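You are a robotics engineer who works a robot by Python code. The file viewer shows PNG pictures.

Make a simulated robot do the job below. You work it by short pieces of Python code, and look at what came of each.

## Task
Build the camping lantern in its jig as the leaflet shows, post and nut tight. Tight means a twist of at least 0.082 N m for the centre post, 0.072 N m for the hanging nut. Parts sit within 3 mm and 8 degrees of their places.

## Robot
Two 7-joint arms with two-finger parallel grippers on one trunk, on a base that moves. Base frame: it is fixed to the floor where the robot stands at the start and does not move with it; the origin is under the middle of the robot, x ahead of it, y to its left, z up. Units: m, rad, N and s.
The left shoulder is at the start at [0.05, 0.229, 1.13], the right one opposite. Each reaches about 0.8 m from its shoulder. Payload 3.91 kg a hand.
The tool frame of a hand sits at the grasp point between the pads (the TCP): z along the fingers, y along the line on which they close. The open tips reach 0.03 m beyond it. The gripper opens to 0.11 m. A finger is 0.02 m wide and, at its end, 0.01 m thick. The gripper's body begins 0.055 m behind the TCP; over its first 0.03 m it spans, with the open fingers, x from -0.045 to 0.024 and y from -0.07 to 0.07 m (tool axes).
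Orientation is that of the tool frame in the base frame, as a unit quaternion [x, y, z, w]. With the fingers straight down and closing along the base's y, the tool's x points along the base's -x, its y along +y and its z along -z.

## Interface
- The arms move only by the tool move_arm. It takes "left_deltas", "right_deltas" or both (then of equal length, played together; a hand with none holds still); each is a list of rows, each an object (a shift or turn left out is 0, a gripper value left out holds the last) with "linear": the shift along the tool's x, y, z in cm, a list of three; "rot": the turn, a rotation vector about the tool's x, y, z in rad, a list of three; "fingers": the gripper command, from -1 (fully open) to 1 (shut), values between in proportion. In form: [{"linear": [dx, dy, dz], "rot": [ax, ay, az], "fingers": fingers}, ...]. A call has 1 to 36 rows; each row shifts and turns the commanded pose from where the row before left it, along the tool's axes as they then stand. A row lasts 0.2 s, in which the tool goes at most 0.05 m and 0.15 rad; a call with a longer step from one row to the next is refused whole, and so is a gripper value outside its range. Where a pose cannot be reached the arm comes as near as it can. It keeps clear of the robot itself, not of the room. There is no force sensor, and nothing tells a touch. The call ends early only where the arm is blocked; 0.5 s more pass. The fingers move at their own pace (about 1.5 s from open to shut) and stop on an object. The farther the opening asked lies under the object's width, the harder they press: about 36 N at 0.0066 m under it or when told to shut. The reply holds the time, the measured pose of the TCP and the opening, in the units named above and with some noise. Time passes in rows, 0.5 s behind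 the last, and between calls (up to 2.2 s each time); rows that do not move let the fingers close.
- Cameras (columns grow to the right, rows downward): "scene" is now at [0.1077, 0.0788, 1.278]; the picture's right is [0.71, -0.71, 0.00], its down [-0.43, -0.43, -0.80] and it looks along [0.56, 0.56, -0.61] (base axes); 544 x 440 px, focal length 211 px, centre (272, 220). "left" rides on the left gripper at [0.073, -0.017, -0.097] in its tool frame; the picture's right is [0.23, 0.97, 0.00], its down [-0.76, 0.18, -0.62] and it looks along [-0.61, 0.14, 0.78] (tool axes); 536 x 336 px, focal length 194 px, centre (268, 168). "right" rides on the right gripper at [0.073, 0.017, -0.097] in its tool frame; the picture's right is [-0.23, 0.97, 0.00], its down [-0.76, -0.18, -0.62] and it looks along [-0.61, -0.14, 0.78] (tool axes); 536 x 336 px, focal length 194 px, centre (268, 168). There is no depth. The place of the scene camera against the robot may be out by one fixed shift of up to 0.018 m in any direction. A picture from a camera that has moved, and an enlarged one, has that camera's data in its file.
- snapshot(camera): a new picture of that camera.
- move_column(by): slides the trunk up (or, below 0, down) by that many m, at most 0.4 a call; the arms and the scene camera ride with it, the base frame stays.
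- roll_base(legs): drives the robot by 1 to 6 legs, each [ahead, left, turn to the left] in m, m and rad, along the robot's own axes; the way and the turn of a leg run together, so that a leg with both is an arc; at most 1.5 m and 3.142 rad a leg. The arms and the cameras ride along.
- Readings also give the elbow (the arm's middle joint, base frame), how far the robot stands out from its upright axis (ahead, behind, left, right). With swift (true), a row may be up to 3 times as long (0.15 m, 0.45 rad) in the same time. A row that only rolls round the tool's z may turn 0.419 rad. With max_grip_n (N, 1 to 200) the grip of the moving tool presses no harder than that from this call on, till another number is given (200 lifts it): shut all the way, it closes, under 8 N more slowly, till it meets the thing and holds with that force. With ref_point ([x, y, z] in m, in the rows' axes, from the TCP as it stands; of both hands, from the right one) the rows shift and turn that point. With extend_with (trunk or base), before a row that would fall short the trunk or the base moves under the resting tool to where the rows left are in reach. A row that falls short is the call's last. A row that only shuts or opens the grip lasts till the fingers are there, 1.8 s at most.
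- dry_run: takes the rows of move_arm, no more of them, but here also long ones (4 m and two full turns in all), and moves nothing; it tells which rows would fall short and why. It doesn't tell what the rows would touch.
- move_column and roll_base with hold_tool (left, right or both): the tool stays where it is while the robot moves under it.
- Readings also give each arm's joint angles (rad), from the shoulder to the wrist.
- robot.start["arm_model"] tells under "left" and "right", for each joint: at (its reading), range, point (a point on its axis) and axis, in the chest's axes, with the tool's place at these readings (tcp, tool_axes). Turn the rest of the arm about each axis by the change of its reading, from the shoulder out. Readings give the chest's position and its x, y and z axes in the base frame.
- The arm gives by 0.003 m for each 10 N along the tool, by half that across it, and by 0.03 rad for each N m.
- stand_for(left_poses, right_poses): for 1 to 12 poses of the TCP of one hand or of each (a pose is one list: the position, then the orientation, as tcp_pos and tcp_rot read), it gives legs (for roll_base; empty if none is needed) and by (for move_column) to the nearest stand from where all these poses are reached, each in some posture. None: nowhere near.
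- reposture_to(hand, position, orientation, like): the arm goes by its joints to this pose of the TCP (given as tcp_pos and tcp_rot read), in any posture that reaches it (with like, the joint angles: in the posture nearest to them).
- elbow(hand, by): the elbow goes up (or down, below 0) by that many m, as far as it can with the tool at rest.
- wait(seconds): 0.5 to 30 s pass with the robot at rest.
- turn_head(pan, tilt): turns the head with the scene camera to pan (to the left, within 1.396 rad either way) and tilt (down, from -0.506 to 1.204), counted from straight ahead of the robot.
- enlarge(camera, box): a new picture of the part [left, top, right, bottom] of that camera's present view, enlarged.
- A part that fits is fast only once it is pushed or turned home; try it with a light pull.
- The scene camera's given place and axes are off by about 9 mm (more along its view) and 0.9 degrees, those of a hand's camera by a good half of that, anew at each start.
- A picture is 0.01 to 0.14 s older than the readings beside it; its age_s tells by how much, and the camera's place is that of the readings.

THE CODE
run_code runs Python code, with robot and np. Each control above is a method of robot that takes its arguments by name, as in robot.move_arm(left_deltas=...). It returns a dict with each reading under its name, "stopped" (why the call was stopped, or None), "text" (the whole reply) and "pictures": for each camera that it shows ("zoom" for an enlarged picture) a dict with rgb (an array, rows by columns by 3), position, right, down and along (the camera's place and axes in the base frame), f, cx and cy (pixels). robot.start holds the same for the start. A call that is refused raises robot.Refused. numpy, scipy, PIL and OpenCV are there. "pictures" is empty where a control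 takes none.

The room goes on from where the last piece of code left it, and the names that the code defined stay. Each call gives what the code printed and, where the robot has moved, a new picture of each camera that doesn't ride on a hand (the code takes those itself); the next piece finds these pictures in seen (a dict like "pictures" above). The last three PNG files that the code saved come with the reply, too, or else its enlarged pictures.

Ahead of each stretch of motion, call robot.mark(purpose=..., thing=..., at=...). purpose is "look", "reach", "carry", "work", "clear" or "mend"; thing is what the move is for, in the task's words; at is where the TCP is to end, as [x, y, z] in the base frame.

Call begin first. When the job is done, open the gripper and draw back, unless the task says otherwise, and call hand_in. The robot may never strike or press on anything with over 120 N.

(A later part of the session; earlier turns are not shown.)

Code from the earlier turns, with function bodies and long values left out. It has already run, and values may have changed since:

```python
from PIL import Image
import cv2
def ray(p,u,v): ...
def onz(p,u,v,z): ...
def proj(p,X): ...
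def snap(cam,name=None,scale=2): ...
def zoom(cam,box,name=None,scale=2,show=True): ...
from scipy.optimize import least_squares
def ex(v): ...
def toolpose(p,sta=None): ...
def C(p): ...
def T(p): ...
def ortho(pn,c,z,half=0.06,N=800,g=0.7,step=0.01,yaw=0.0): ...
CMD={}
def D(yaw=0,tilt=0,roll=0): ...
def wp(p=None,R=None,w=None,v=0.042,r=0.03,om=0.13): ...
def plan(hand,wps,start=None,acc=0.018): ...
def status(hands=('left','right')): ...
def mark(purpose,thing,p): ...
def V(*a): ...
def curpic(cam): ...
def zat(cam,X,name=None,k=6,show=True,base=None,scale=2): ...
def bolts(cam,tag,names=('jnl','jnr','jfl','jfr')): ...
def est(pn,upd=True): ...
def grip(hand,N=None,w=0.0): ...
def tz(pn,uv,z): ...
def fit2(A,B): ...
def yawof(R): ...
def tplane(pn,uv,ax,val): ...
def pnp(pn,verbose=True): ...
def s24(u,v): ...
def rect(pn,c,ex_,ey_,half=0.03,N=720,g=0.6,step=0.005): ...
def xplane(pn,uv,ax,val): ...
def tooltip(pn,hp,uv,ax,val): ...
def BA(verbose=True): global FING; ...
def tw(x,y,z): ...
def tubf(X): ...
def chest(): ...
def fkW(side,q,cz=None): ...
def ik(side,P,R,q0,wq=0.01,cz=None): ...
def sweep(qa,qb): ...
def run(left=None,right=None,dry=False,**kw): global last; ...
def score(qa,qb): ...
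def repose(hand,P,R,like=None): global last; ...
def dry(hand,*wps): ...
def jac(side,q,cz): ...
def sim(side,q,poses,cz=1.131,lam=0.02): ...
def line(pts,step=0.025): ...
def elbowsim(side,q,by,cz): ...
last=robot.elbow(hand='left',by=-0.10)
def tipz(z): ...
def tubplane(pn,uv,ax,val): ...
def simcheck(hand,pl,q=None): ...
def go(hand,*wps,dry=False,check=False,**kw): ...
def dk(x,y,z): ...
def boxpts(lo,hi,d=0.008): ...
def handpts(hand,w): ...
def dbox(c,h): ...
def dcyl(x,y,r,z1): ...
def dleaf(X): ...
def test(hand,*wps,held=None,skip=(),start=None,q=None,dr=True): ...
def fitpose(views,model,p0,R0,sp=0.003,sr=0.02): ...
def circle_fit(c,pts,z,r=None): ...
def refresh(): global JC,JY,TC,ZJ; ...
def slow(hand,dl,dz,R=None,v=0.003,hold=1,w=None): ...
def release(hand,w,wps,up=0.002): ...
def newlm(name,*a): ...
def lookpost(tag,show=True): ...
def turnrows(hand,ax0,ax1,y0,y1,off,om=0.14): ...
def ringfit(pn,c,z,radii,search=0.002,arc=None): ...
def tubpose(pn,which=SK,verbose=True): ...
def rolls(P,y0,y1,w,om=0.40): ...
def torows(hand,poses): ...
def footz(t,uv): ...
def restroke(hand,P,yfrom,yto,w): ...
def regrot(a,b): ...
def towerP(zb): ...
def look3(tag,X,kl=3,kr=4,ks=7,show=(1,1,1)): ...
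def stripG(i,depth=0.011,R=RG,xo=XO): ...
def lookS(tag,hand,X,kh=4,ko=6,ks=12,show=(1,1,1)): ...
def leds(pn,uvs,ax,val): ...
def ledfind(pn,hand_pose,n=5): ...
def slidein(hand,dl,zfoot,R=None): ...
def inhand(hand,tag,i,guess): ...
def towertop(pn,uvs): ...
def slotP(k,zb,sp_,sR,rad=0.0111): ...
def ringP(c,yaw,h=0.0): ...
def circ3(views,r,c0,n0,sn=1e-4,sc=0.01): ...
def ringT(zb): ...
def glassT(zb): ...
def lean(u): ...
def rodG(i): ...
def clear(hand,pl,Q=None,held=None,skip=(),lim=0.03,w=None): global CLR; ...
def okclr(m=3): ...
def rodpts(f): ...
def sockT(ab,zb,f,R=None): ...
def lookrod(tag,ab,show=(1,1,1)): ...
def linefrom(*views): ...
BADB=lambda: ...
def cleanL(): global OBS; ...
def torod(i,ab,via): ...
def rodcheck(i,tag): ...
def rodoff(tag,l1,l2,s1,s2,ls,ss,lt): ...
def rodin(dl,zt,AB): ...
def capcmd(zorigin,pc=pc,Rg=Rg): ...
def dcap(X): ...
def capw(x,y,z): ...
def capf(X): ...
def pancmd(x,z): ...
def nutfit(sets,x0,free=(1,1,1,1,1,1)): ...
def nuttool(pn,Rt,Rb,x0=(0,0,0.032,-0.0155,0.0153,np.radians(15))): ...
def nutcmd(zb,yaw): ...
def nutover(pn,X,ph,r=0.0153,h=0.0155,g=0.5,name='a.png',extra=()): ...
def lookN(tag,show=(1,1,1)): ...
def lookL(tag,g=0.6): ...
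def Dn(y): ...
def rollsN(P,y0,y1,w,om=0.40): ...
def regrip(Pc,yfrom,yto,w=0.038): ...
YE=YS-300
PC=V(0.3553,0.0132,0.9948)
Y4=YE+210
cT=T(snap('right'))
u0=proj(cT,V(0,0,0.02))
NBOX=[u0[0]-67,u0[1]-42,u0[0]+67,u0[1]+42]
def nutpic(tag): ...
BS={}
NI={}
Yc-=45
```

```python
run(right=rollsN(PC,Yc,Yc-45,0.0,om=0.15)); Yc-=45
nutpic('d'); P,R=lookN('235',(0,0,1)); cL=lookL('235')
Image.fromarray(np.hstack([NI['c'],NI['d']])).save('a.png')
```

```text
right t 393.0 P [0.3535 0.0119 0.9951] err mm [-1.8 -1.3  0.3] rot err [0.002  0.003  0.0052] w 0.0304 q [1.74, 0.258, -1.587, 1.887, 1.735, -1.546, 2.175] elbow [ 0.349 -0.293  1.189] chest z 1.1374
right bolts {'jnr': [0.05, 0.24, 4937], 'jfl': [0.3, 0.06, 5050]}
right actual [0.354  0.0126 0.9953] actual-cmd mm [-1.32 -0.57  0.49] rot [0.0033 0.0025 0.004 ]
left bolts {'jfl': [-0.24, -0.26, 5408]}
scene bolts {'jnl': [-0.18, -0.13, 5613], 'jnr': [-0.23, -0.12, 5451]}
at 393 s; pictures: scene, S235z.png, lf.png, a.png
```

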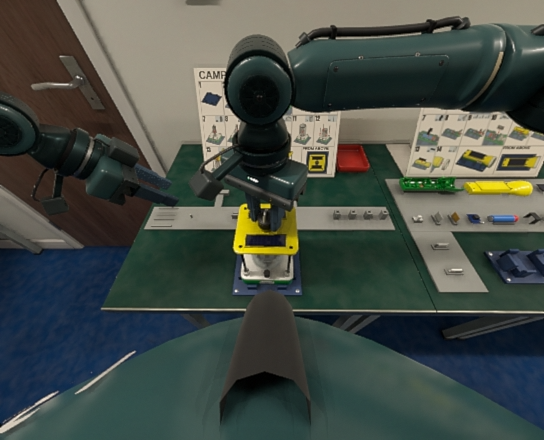

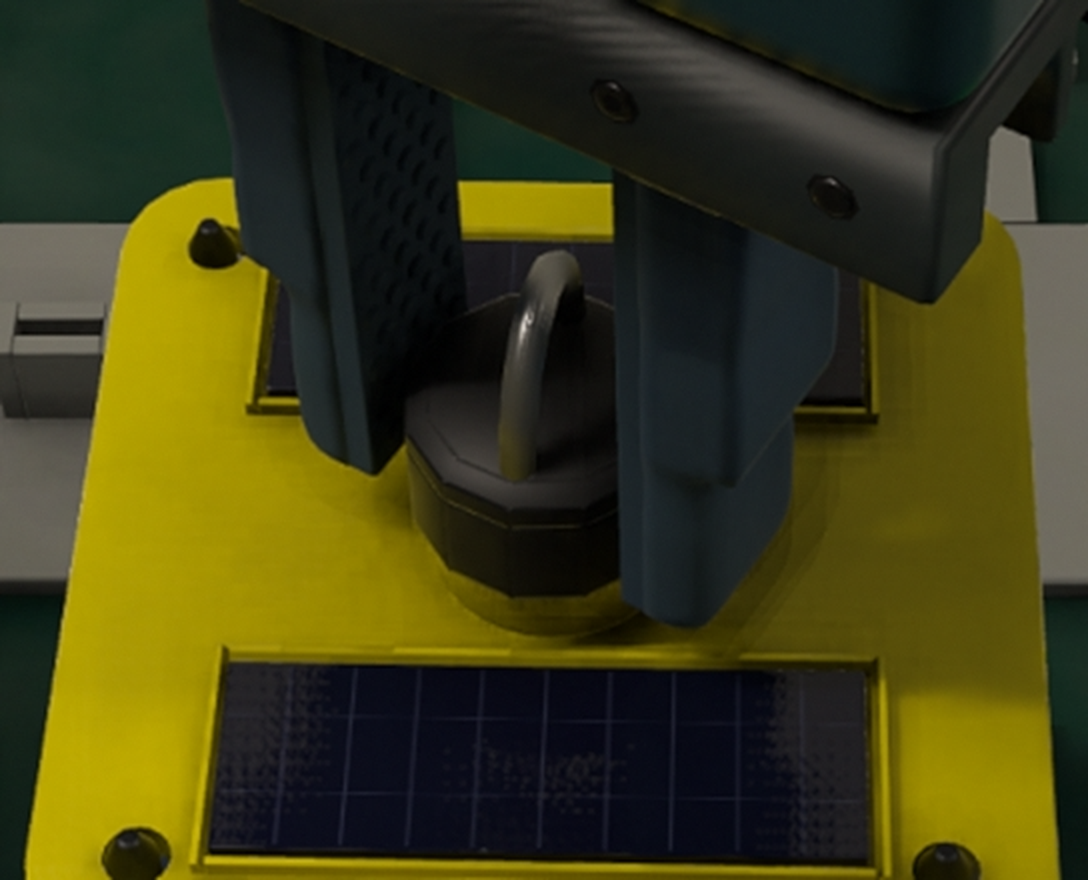

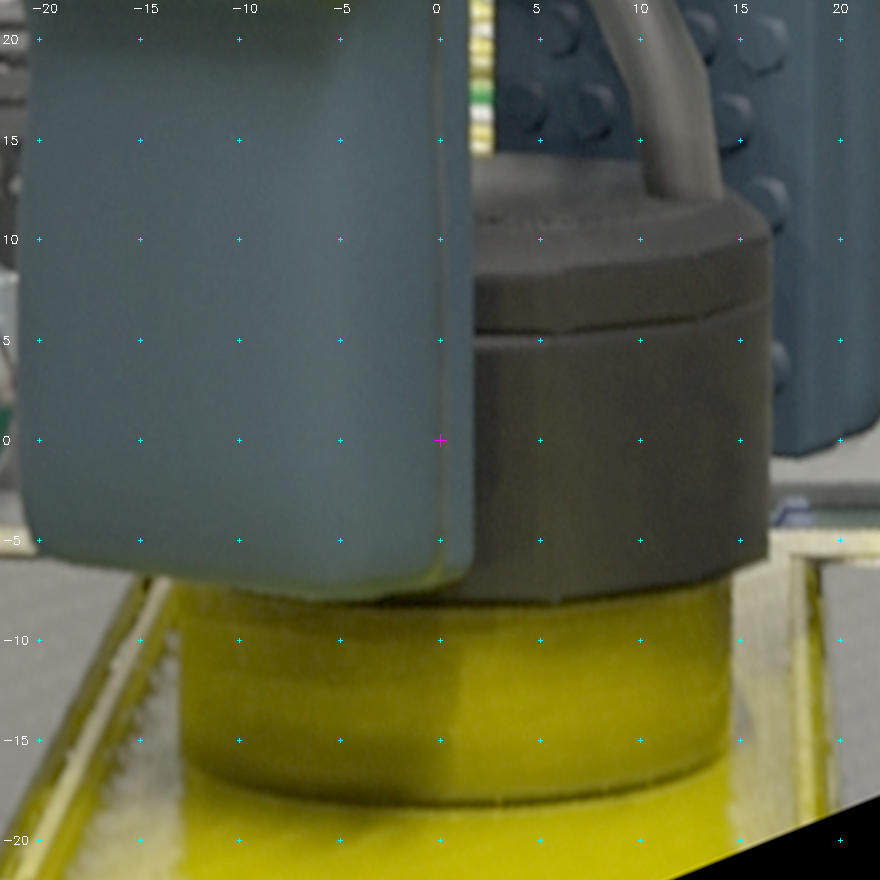

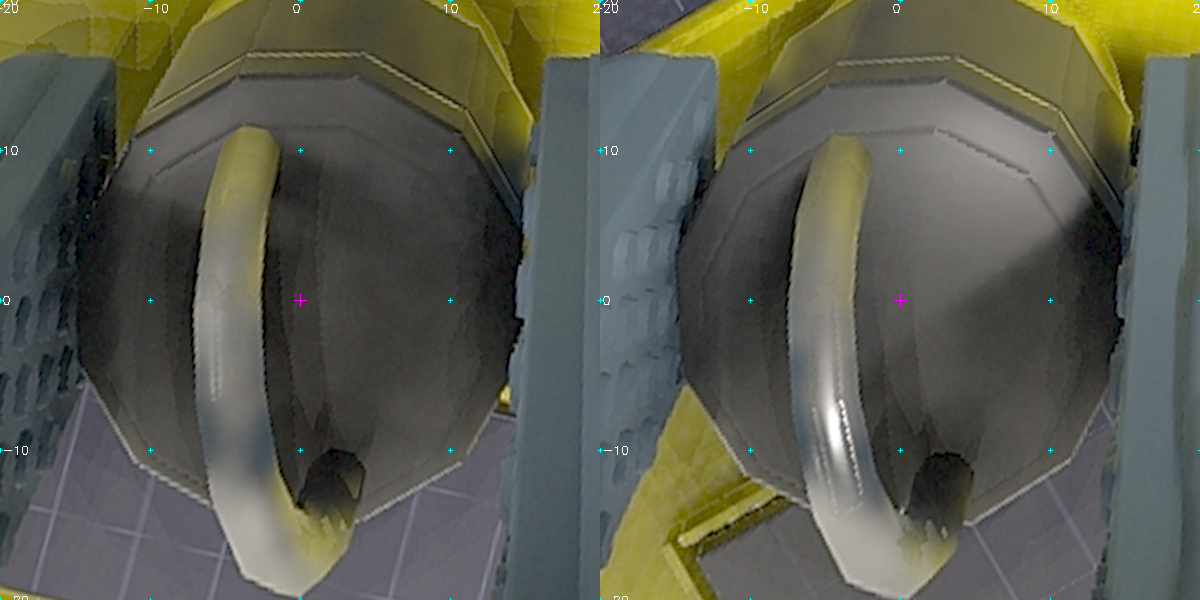

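```python
run(right=rollsN(PC,Yc,Yc-12,0.0,om=0.07)); Yc-=12
nutpic('e'); P,R=lookN('236',(0,0,1)); cL=lookL('236')
Image.fromarray(np.hstack([NI['d'],NI['e']])).save('a.png')
```

```text
right t 394.5 P [0.3542 0.0137 0.9945] err mm [-1.1  0.5 -0.3] rot err [0.0053 0.0008 0.007 ] w 0.0304 q [1.745, 0.257, -1.592, 1.883, 1.738, -1.538, 2.379] elbow [ 0.349 -0.286  1.19 ] chest z 1.1376
right bolts {'jfl': [-0.37, 0.93, 5007]}
right actual [0.3543 0.014  0.9949] actual-cmd mm [-0.96  0.82  0.14] rot [0.0065 0.0029 0.0063]
left bolts {'jfl': [-0.16, -0.3, 5402]}
scene bolts {'jnl': [-0.1, -0.1, 5546], 'jnr': [-0.14, -0.07, 5387]}
at 395 s; pictures: scene, S236z.png, lf.png, a.png
```

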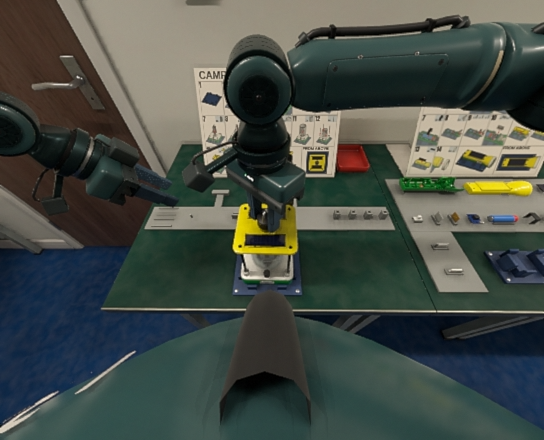

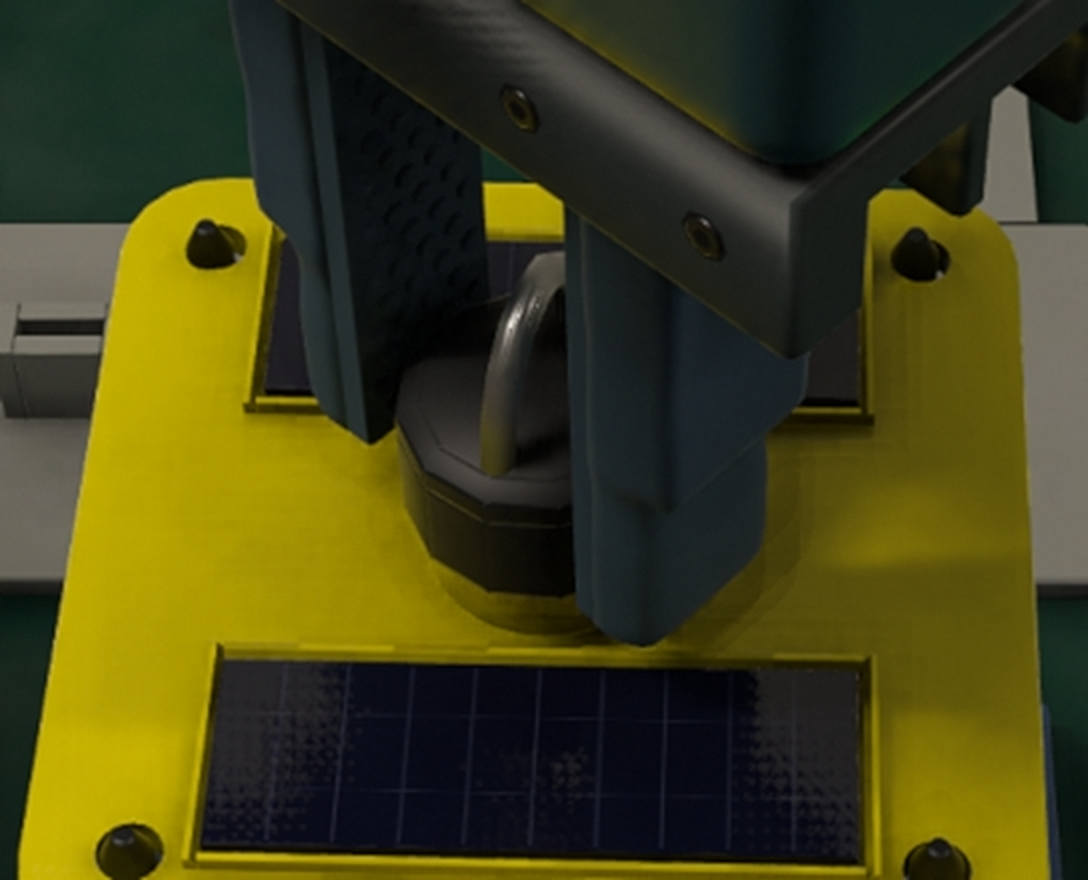

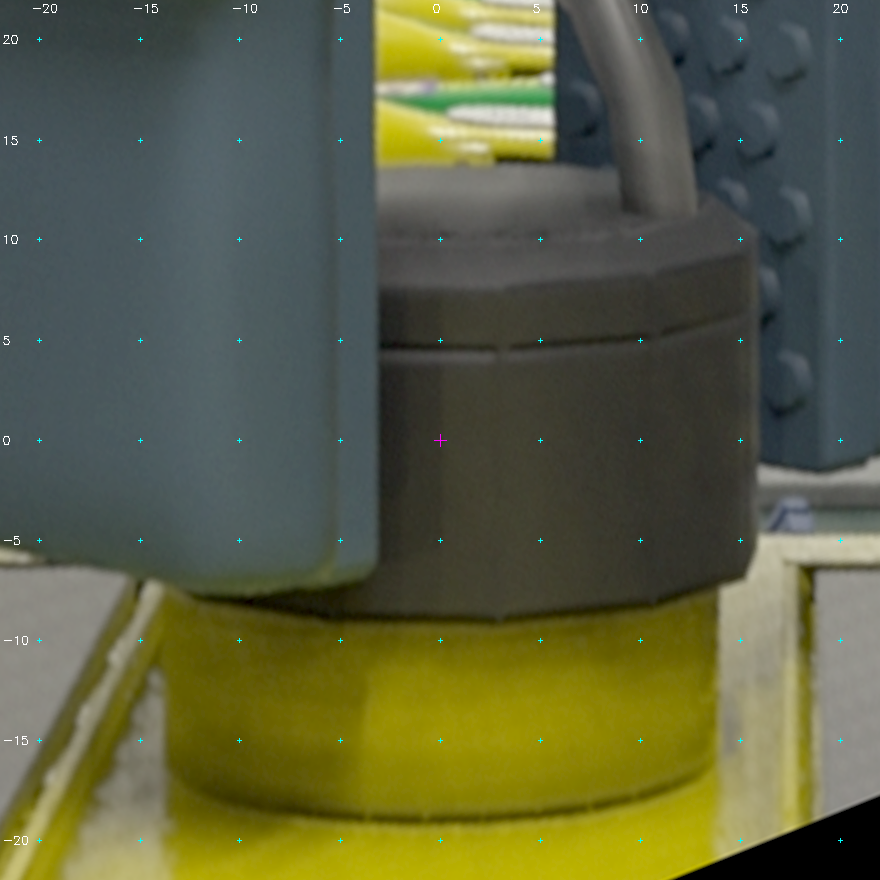

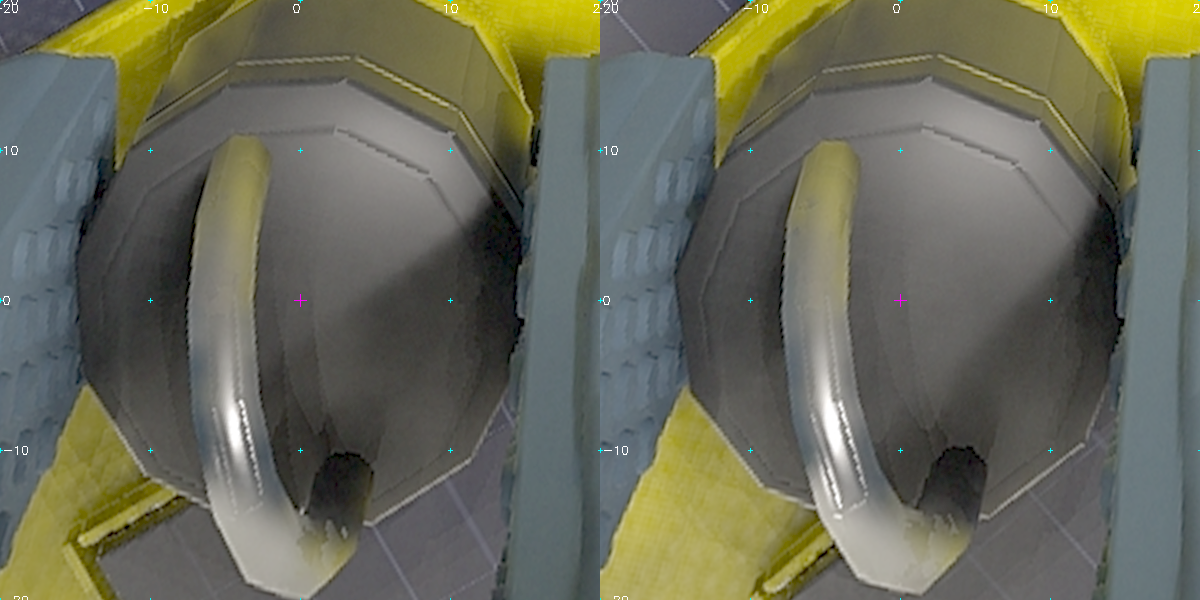

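```python
run(right=rollsN(PC,Yc,Yc-18,0.0,om=0.08)); Yc-=18
nutpic('f'); P,R=lookN('237',(0,0,1)); cL=lookL('237')
Image.fromarray(np.hstack([NI['e'],NI['f']])).save('a.png')
Image.fromarray(BS['f']['rgb']).resize((1072,672),Image.BICUBIC).save('b.png')
```

```text
right t 395.7 P [0.3561 0.0111 0.9959] err mm [ 0.8 -2.1  1.1] rot err [0.0033 0.0045 0.007 ] w 0.0306 q [1.754, 0.262, -1.602, 1.881, 1.745, -1.531, 2.684] elbow [ 0.35  -0.291  1.196] chest z 1.1375
right bolts {'jfl': [0.44, 0.31, 5011]}
right actual [0.3558 0.0122 0.9953] actual-cmd mm [ 0.48 -1.05  0.51] rot [0.0043 0.0036 0.0077]
left bolts {'jfl': [-0.18, -0.3, 5408]}
scene bolts {'jnl': [-0.11, -0.12, 5567], 'jnr': [-0.16, -0.09, 5408]}
at 396 s; pictures: scene, lf.png, a.png, b.png
```

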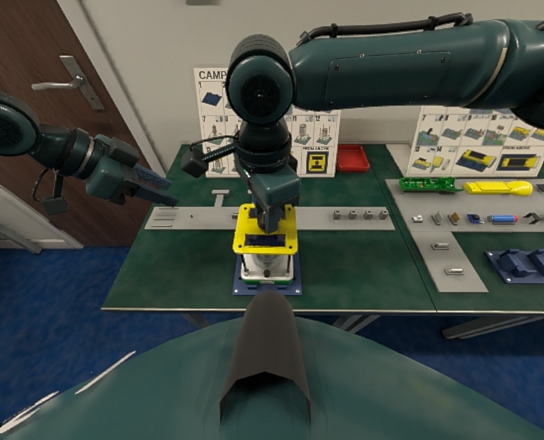

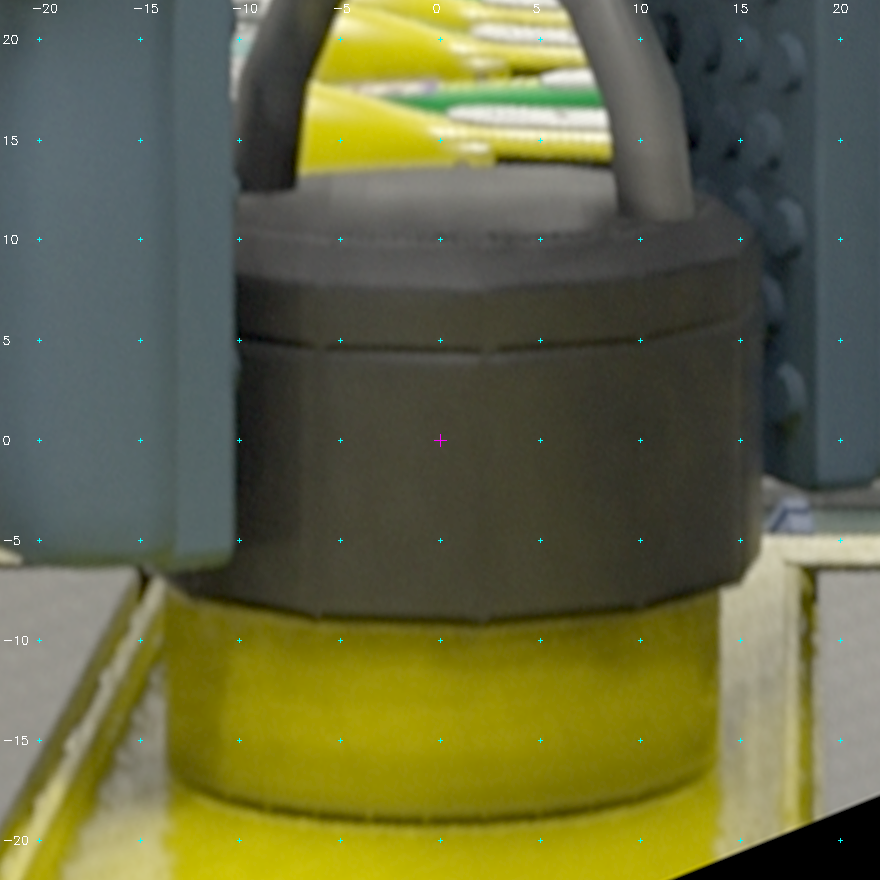

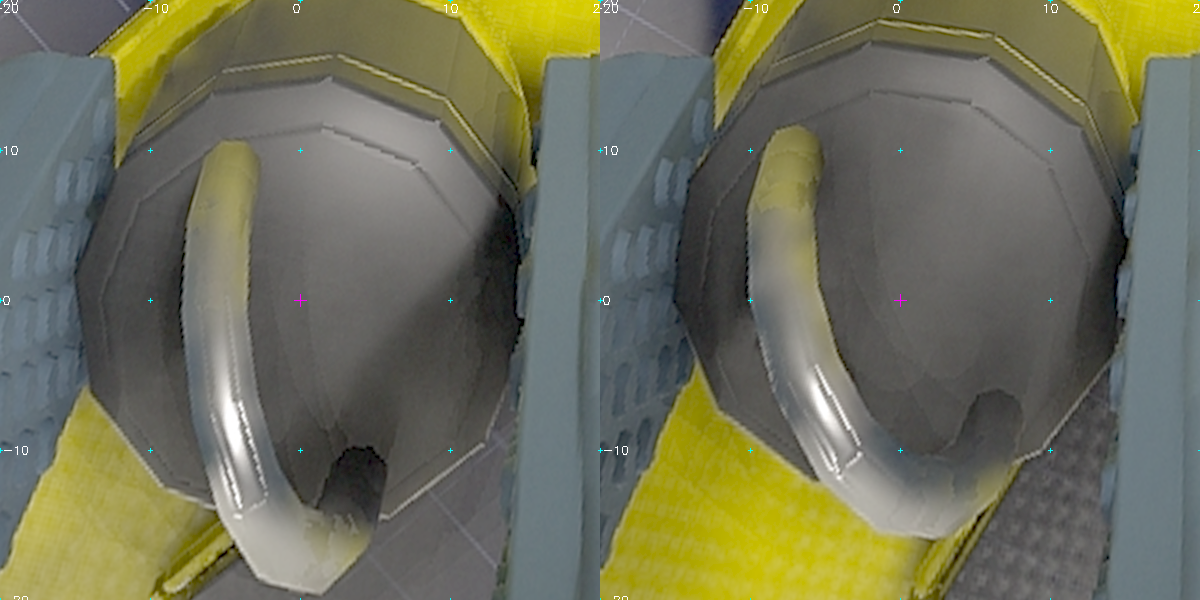

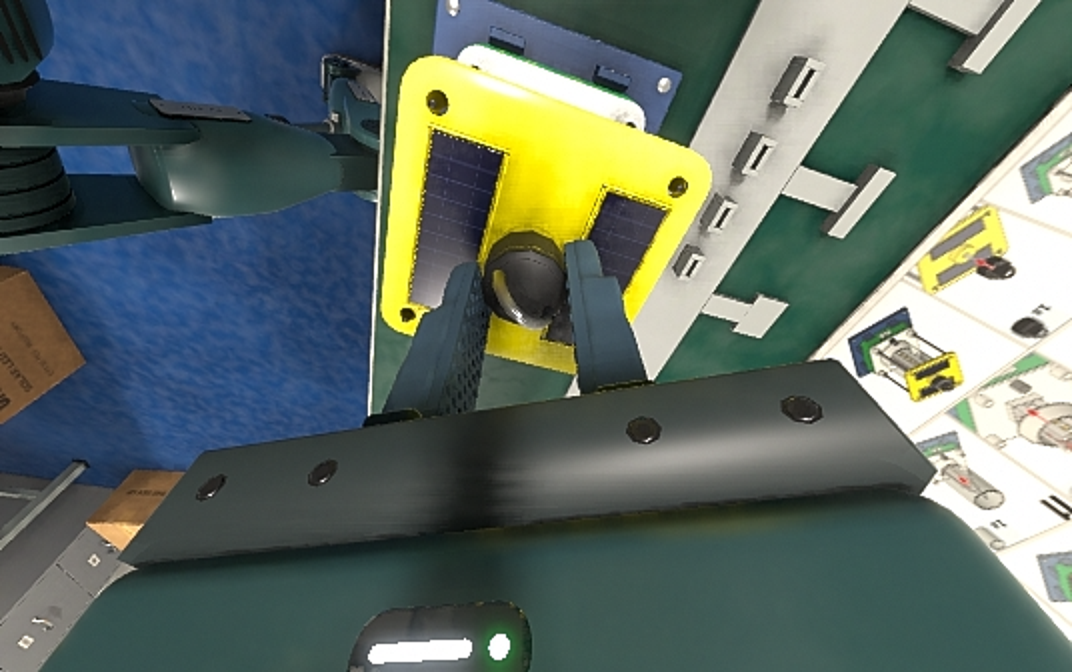

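```python
def reg2(a,b,polys):
    ga=cv2.cvtColor(a['rgb'],cv2.COLOR_RGB2GRAY);gb=cv2.cvtColor(b['rgb'],cv2.COLOR_RGB2GRAY)
    ca=C(a);Xs=[];U=[]
    for poly,kind in polys:
        m=np.zeros_like(ga);cv2.fillPoly(m,[(np.array(poly)/2).astype(np.int32)],255)
        p0=cv2.goodFeaturesToTrack(ga,120,0.03,4,mask=m)
        if p0 is None: continue
        p1,st,_=cv2.calcOpticalFlowPyrLK(ga,gb,p0,None,winSize=(11,11),maxLevel=1)
        for q0,q1 in zip(p0[st[:,0]==1,0]+0.5,p1[st[:,0]==1,0]+0.5):
            if kind=='leaf':
                o,d=ray(ca,*q0); n=V(-np.cos(np.radians(30)),0,np.sin(np.radians(30))); X=o+d*((V(0.671,0,0.803)-o)@n)/(d@n)
            else: X=onz(ca,q0[0],q0[1],kind)
            Xs.append(X);U.append(q1)
    X=np.array(Xs);U=np.array(U);P,R=toolpose(a)
    def res(d):
        c=dict(ca);Rr=ex(d[3:]);c['position']=P+d[:3]+Rr@(ca['position']-P)
        for k in('right','down','along'):c[k]=Rr@ca[k]
        return np.concatenate([(proj(c,X)-U).ravel()/0.1,d[:3]/0.002,d[3:]/0.01])
    s=least_squares(res,np.zeros(6),x_scale=0.001,loss='soft_l1');cov=np.linalg.inv(s.jac.T@s.jac)
    return len(X),(s.x*1000).round(2),(np.sqrt(np.diag(cov))*1000).round(2)
POL=[([(730,130),(780,10),(1060,10),(1060,70),(800,340),(670,340)],0.807),([(1066,120),(1066,600),(960,490),(850,350)],'leaf'),([(5,265),(100,265),(100,430),(5,430)],0.15),([(435,5),(475,5),(475,25),(435,25)],0.809),([(645,70),(685,70),(685,105),(645,105)],0.809)]
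A1=snap('right');A2=snap('right');print('still',reg2(A1,A2,POL))
q0=np.array(last['right_joint angles'])
P0,R0=CMD['right']
run(right=[(P0,R0,0.039)])
B1=snap('right');print('release',reg2(A2,B1,POL)); print(np.array(last['right_joint angles'])-q0)
P,R=lookN('238',(0,0,1)); cL=lookL('238')
```

```text
still (204, array([-0.02,  0.  ,  0.13,  0.2 ,  0.13, -0.  ]), array([0.04, 0.07, 0.07, 0.25, 0.17, 0.12]))
right t 396.4 P [0.3561 0.011  0.9958] err mm [ 0.8 -2.2  1. ] rot err [0.0019 0.0058 0.007 ] w 0.0386 q [1.754, 0.262, -1.602, 1.881, 1.745, -1.531, 2.684] elbow [ 0.35  -0.291  1.196] chest z 1.1375
release (204, array([-0.07, -0.25,  0.06, -0.05,  0.38, -0.05]), array([0.04, 0.06, 0.07, 0.22, 0.16, 0.12]))
[0. 0. 0. 0. 0. 0. 0.]
right bolts {'jfl': [0.48, 0.33, 5029]}
right actual [0.3557 0.012  0.9953] actual-cmd mm [ 0.45 -1.19  0.47] rot [0.004  0.0038 0.0075]
left bolts {'jfl': [-0.13, -0.3, 5404]}
scene bolts {'jnl': [-0.09, -0.2, 5564], 'jnr': [-0.12, -0.16, 5388]}
at 396 s; pictures: scene, S238z.png, lf.png
```

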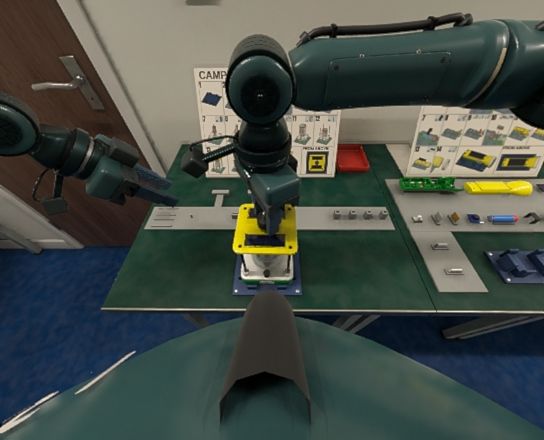

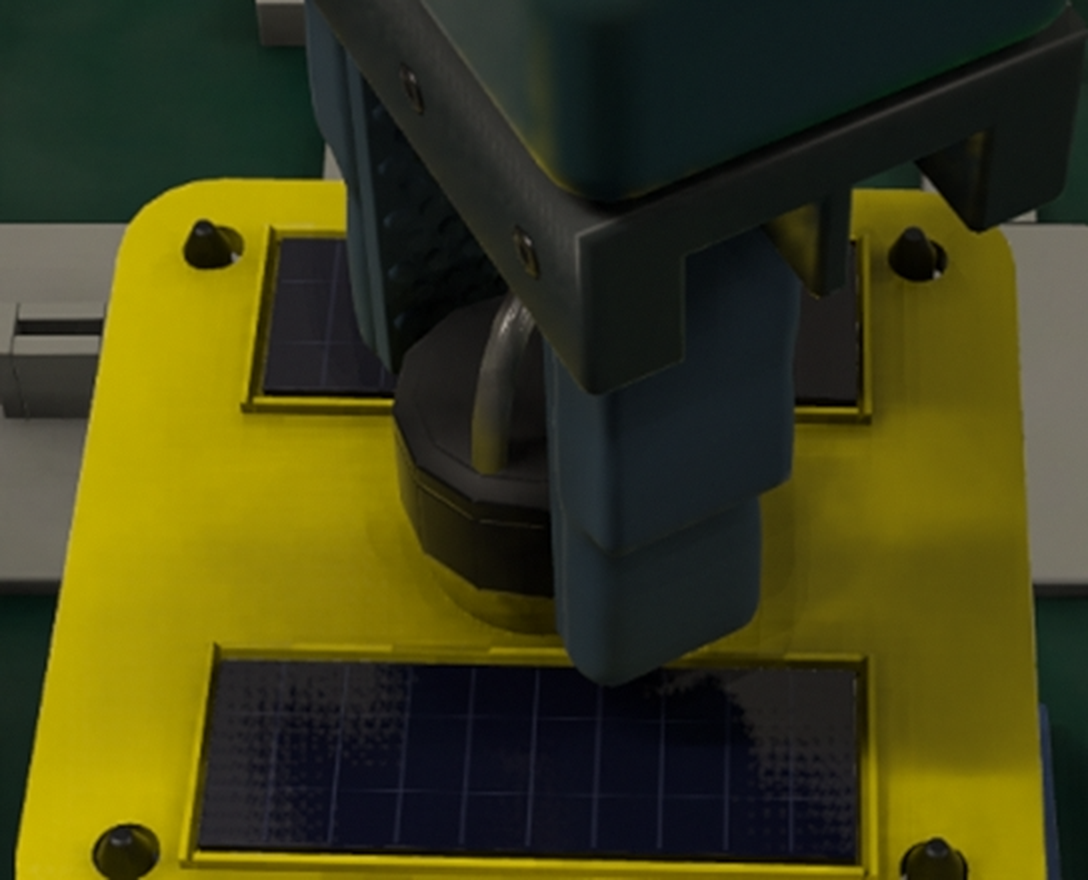

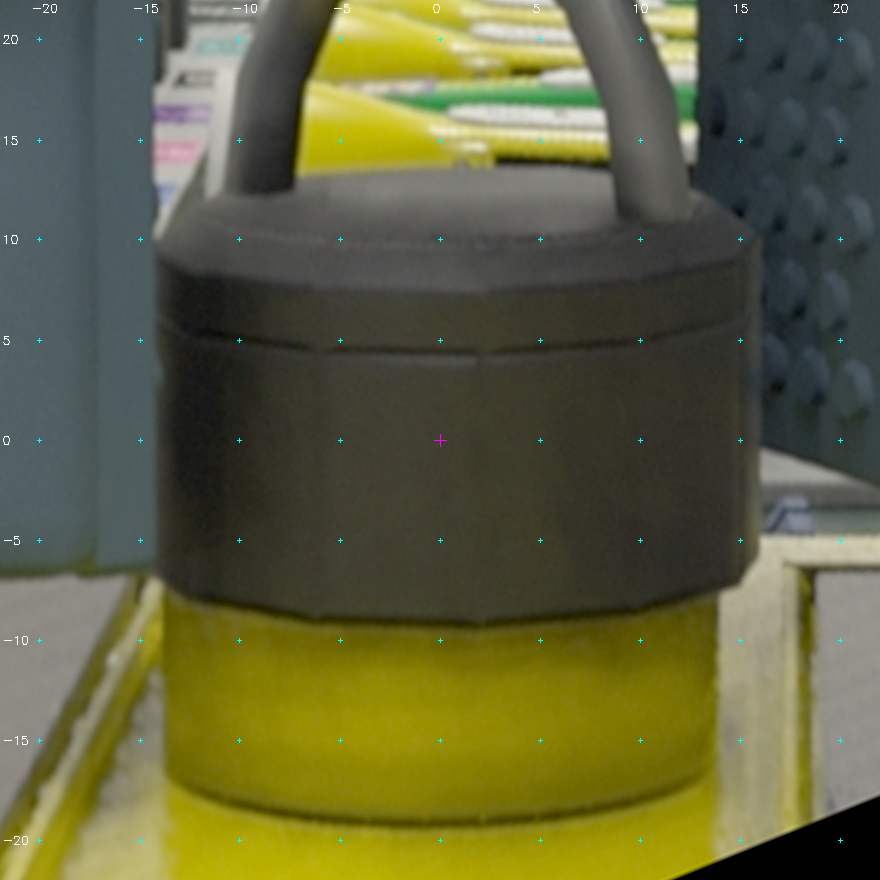

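```python
PC=V(0.3551,0.0133,0.9948)
Y5=20.3
mark('work','hanging nut',PC)
run(right=rollsN(CMD['right'][0],Yc,Yc+23,0.039)+[(PC,Dn(Yc+30),0.039)]+rollsN(PC,Yc+30,Y5,0.039)+[(PC,Dn(Y5),0.039),(PC,Dn(Y5),0.0)],max_grip_n=10)
nutpic('g'); zat('left',capw(0,0,-10),'L239a',k=4,show=False); cL0=lookL('239'); a0=np.array(Image.open('lf.png'))
Yc=Y5
run(right=rollsN(PC,Yc,Yc-24,0.0,om=0.08)); Yc-=24
nutpic('h'); P,R=lookN('240',(0,0,1)); cL=lookL('240')
Image.fromarray(np.hstack([NI['g'],NI['h']])).save('a.png')
```

```text
right t 399.3 P [0.3563 0.0135 0.9941] err mm [ 1.2  0.2 -0.7] rot err [ 0.0019 -0.001   0.0084] w 0.0301 q [1.714, 0.257, -1.545, 1.878, 1.719, -1.587, 1.264] elbow [ 0.353 -0.286  1.173] chest z 1.1332
right t 401.5 P [0.3574 0.0142 0.9947] err mm [ 2.3  0.9 -0.1] rot err [-0.0004  0.0015  0.0063] w 0.0301 q [1.724, 0.253, -1.555, 1.869, 1.728, -1.58, 1.679] elbow [ 0.352 -0.286  1.178] chest z 1.1333
right bolts {'jnr': [0.6, 0.43, 4994]}
right actual [0.3573 0.0138 0.995 ] actual-cmd mm [2.22 0.54 0.25] rot [-0.0002  0.0025  0.0044]
left bolts {'jfl': [-0.17, -0.33, 5395]}
scene bolts {'jnl': [-0.16, -0.17, 5599], 'jnr': [-0.17, -0.12, 5382]}
at 402 s; pictures: scene, S240z.png, lf.png, a.png
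```

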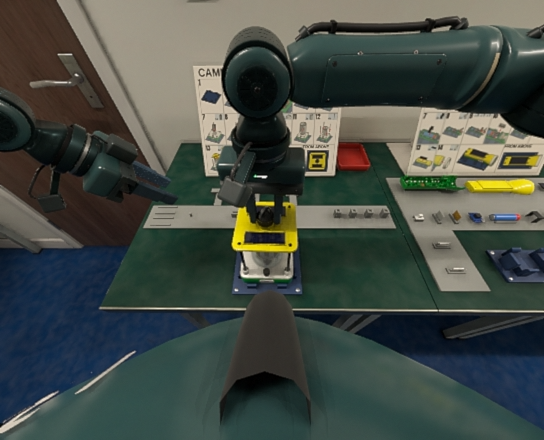

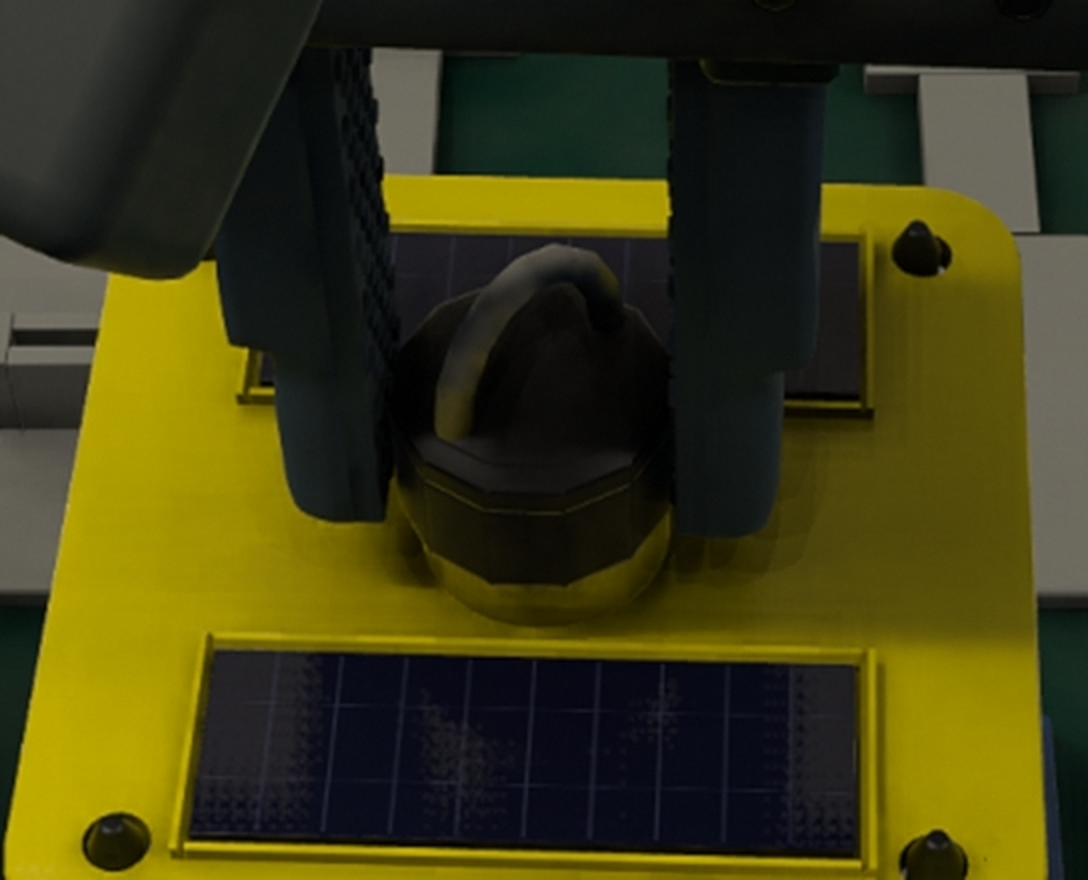

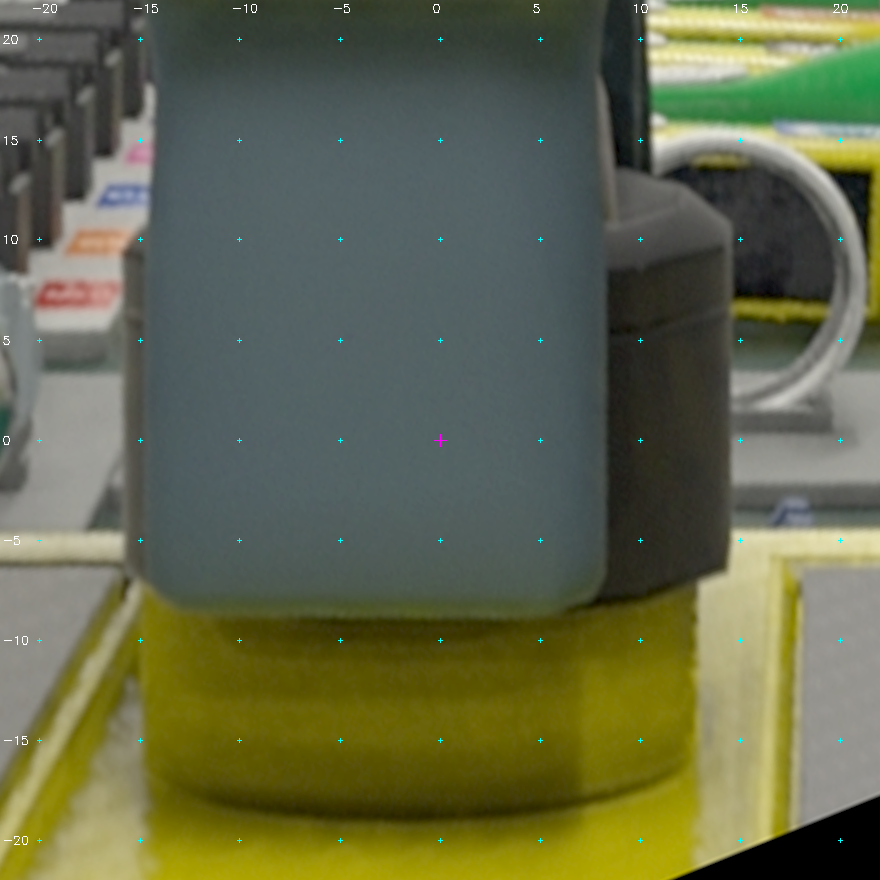

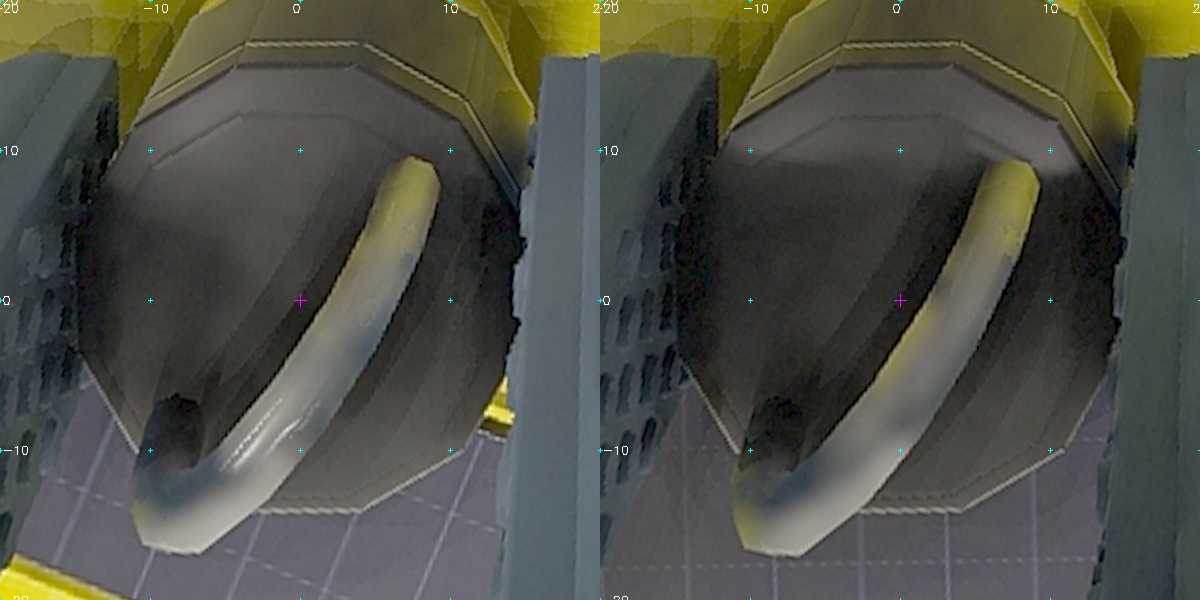

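```python
run(right=rollsN(PC,Yc,Yc-21,0.0,om=0.08)); Yc-=21
nutpic('i'); P,R=lookN('241',(0,0,1)); cL=lookL('241')
Image.fromarray(np.hstack([NI['h'],NI['i']])).save('a.png')
```

```text
right t 403.0 P [0.3566 0.0134 0.9951] err mm [1.5 0.1 0.3] rot err [0.0036 0.0067 0.0151] w 0.0302 q [1.747, 0.255, -1.58, 1.873, 1.745, -1.555, 2.033] elbow [ 0.351 -0.285  1.186] chest z 1.1316
right bolts {'jnr': [0.4, 0.01, 4984]}
right actual [0.356  0.0139 0.9954] actual-cmd mm [0.86 0.56 0.55] rot [0.0014 0.0039 0.0143]
left bolts {'jfl': [-0.17, -0.32, 5410]}
scene bolts {'jnl': [-0.05, -0.19, 5582], 'jnr': [-0.06, -0.17, 5420]}
at 403 s; pictures: scene, S241z.png, lf.png, a.png
```

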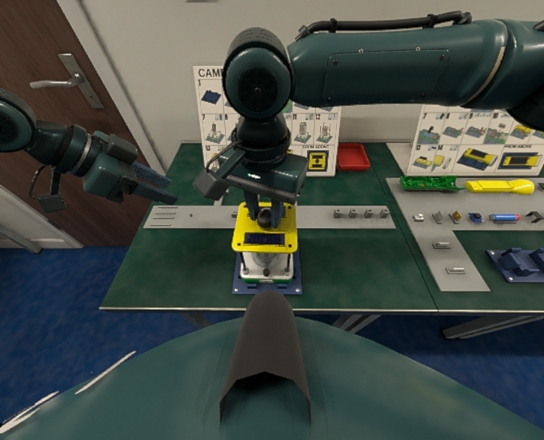

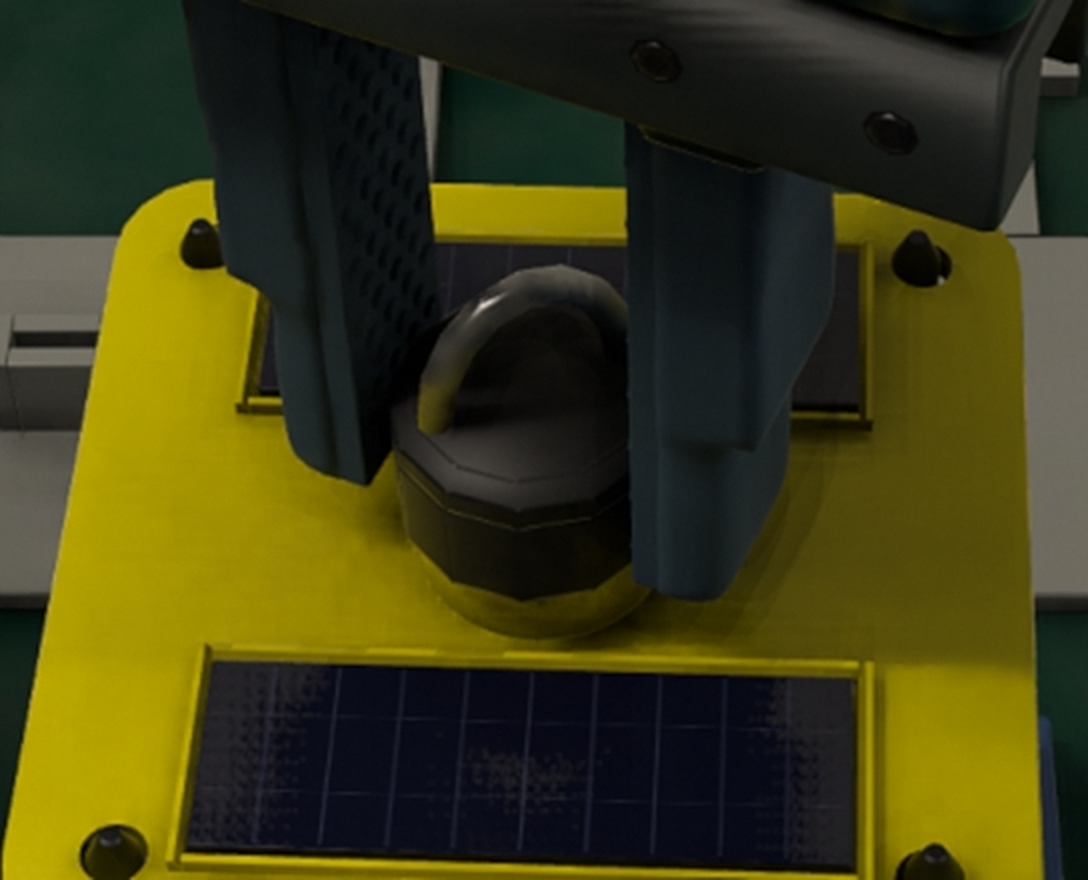

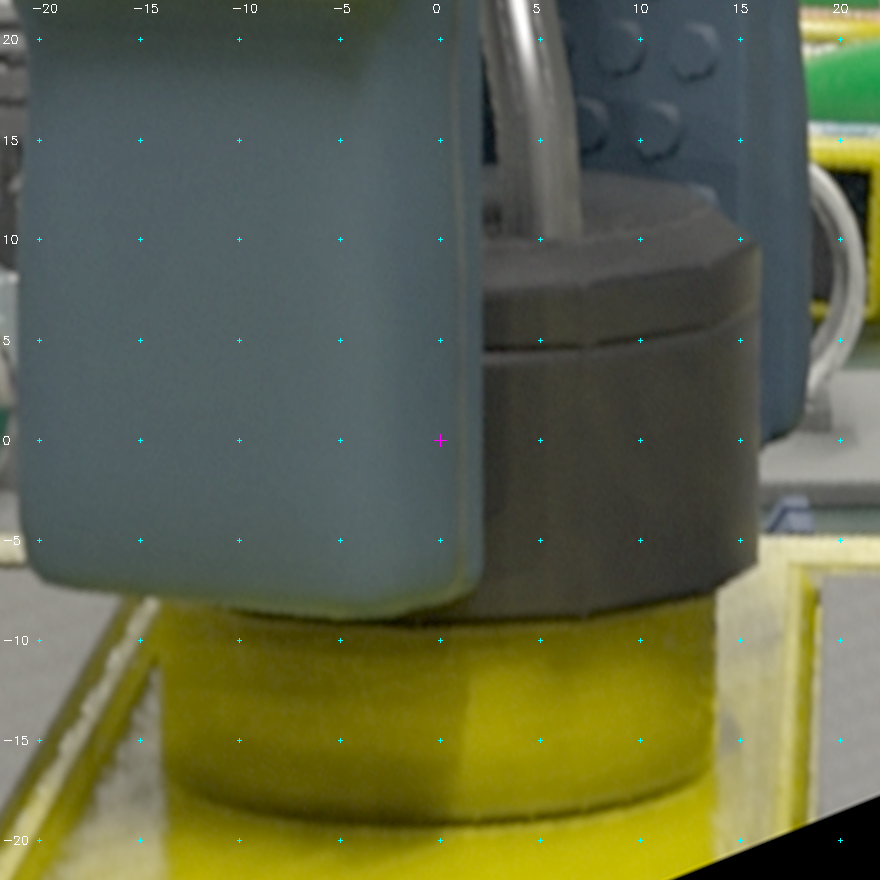

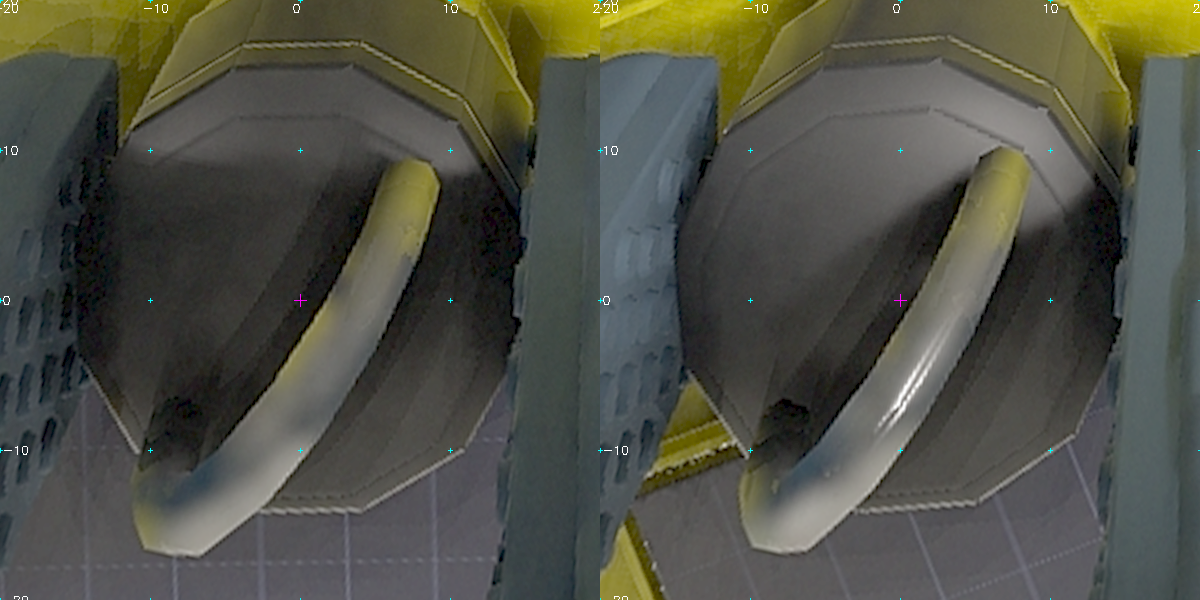

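```python
A2=snap('right'); ca=C(A2); ga=cv2.cvtColor(A2['rgb'],cv2.COLOR_RGB2GRAY)
m=np.full_like(ga,255); m[175:]=0; m[110:,175:335]=0
hull=cv2.convexHull(proj(ca,np.array([tw(a*0.062,b*0.062,z) for a in(-1,1) for b in(-1,1) for z in(0.005,0.15)])).astype(np.int32)); cv2.fillPoly(m,[hull],0)
p0=cv2.goodFeaturesToTrack(ga,250,0.02,4,mask=m)
X0=np.array([onz(ca,u+0.5,v+0.5,0.807) for u,v in p0[:,0]]); ok=(X0[:,0]>0.26)&(X0[:,0]<0.66)&(np.abs(X0[:,1])<0.5); p0=p0[ok]; X0=X0[ok]; print(len(X0))
def reg3(b):
    gb=cv2.cvtColor(b['rgb'],cv2.COLOR_RGB2GRAY); p1,st,_=cv2.calcOpticalFlowPyrLK(ga,gb,p0,None,winSize=(11,11),maxLevel=1); k=st[:,0]==1; U=p1[k,0]+0.5; P,R=toolpose(A2)
    def res(d):
        c=dict(ca);Rr=ex(d[3:]);c['position']=P+d[:3]+Rr@(ca['position']-P)
        for n in('right','down','along'):c[n]=Rr@ca[n]
        return np.concatenate([(proj(c,X0[k])-U).ravel()/0.1,d[:3]/0.002,d[3:]/0.01])
    s=least_squares(res,np.zeros(6),x_scale=0.001,loss='soft_l1'); return (s.x*1000).round(2),(np.sqrt(np.diag(np.linalg.inv(s.jac.T@s.jac)))*1000).round(2)
print('still',reg3(snap('right')))
q0=np.array(last['right_joint angles']); P0,R0=CMD['right']
mark('clear','hanging nut',P0)
run(right=[(P0,R0,0.041)])
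print('release',reg3(snap('right'))); print(np.array(last['right_joint angles'])-q0)
P,R=lookN('242',(0,0,1))
```

```text
61
still (array([ 0.04, -0.01,  0.03,  0.07,  0.25, -0.02]), array([0.12, 0.08, 0.08, 0.23, 0.5 , 0.16]))
right t 404.1 P [0.3562 0.0141 0.9946] err mm [ 1.1  0.8 -0.2] rot err [0.001  0.0056 0.0031] w 0.0409 q [1.747, 0.255, -1.578, 1.874, 1.747, -1.555, 2.047] elbow [ 0.351 -0.285  1.186] chest z 1.1316
release (array([ -1.16,   0.2 ,  -0.08,  -1.03,  -1.82, -11.4 ]), array([0.19, 0.14, 0.17, 0.5 , 0.83, 0.29]))
[0.    0.    0.002 0.001 0.002 0.    0.014]
right bolts {'jnr': [0.5, 0.66, 4961]}
right actual [0.3555 0.0138 0.9951] actual-cmd mm [0.41 0.53 0.26] rot [0.0014 0.0063 0.0025]
left bolts {'jfl': [-0.18, -0.3, 5411]}
scene bolts {'jnl': [-0.09, -0.09, 5595], 'jnr': [-0.09, -0.06, 5407]}
at 404 s; pictures: scene, S242z.png
```

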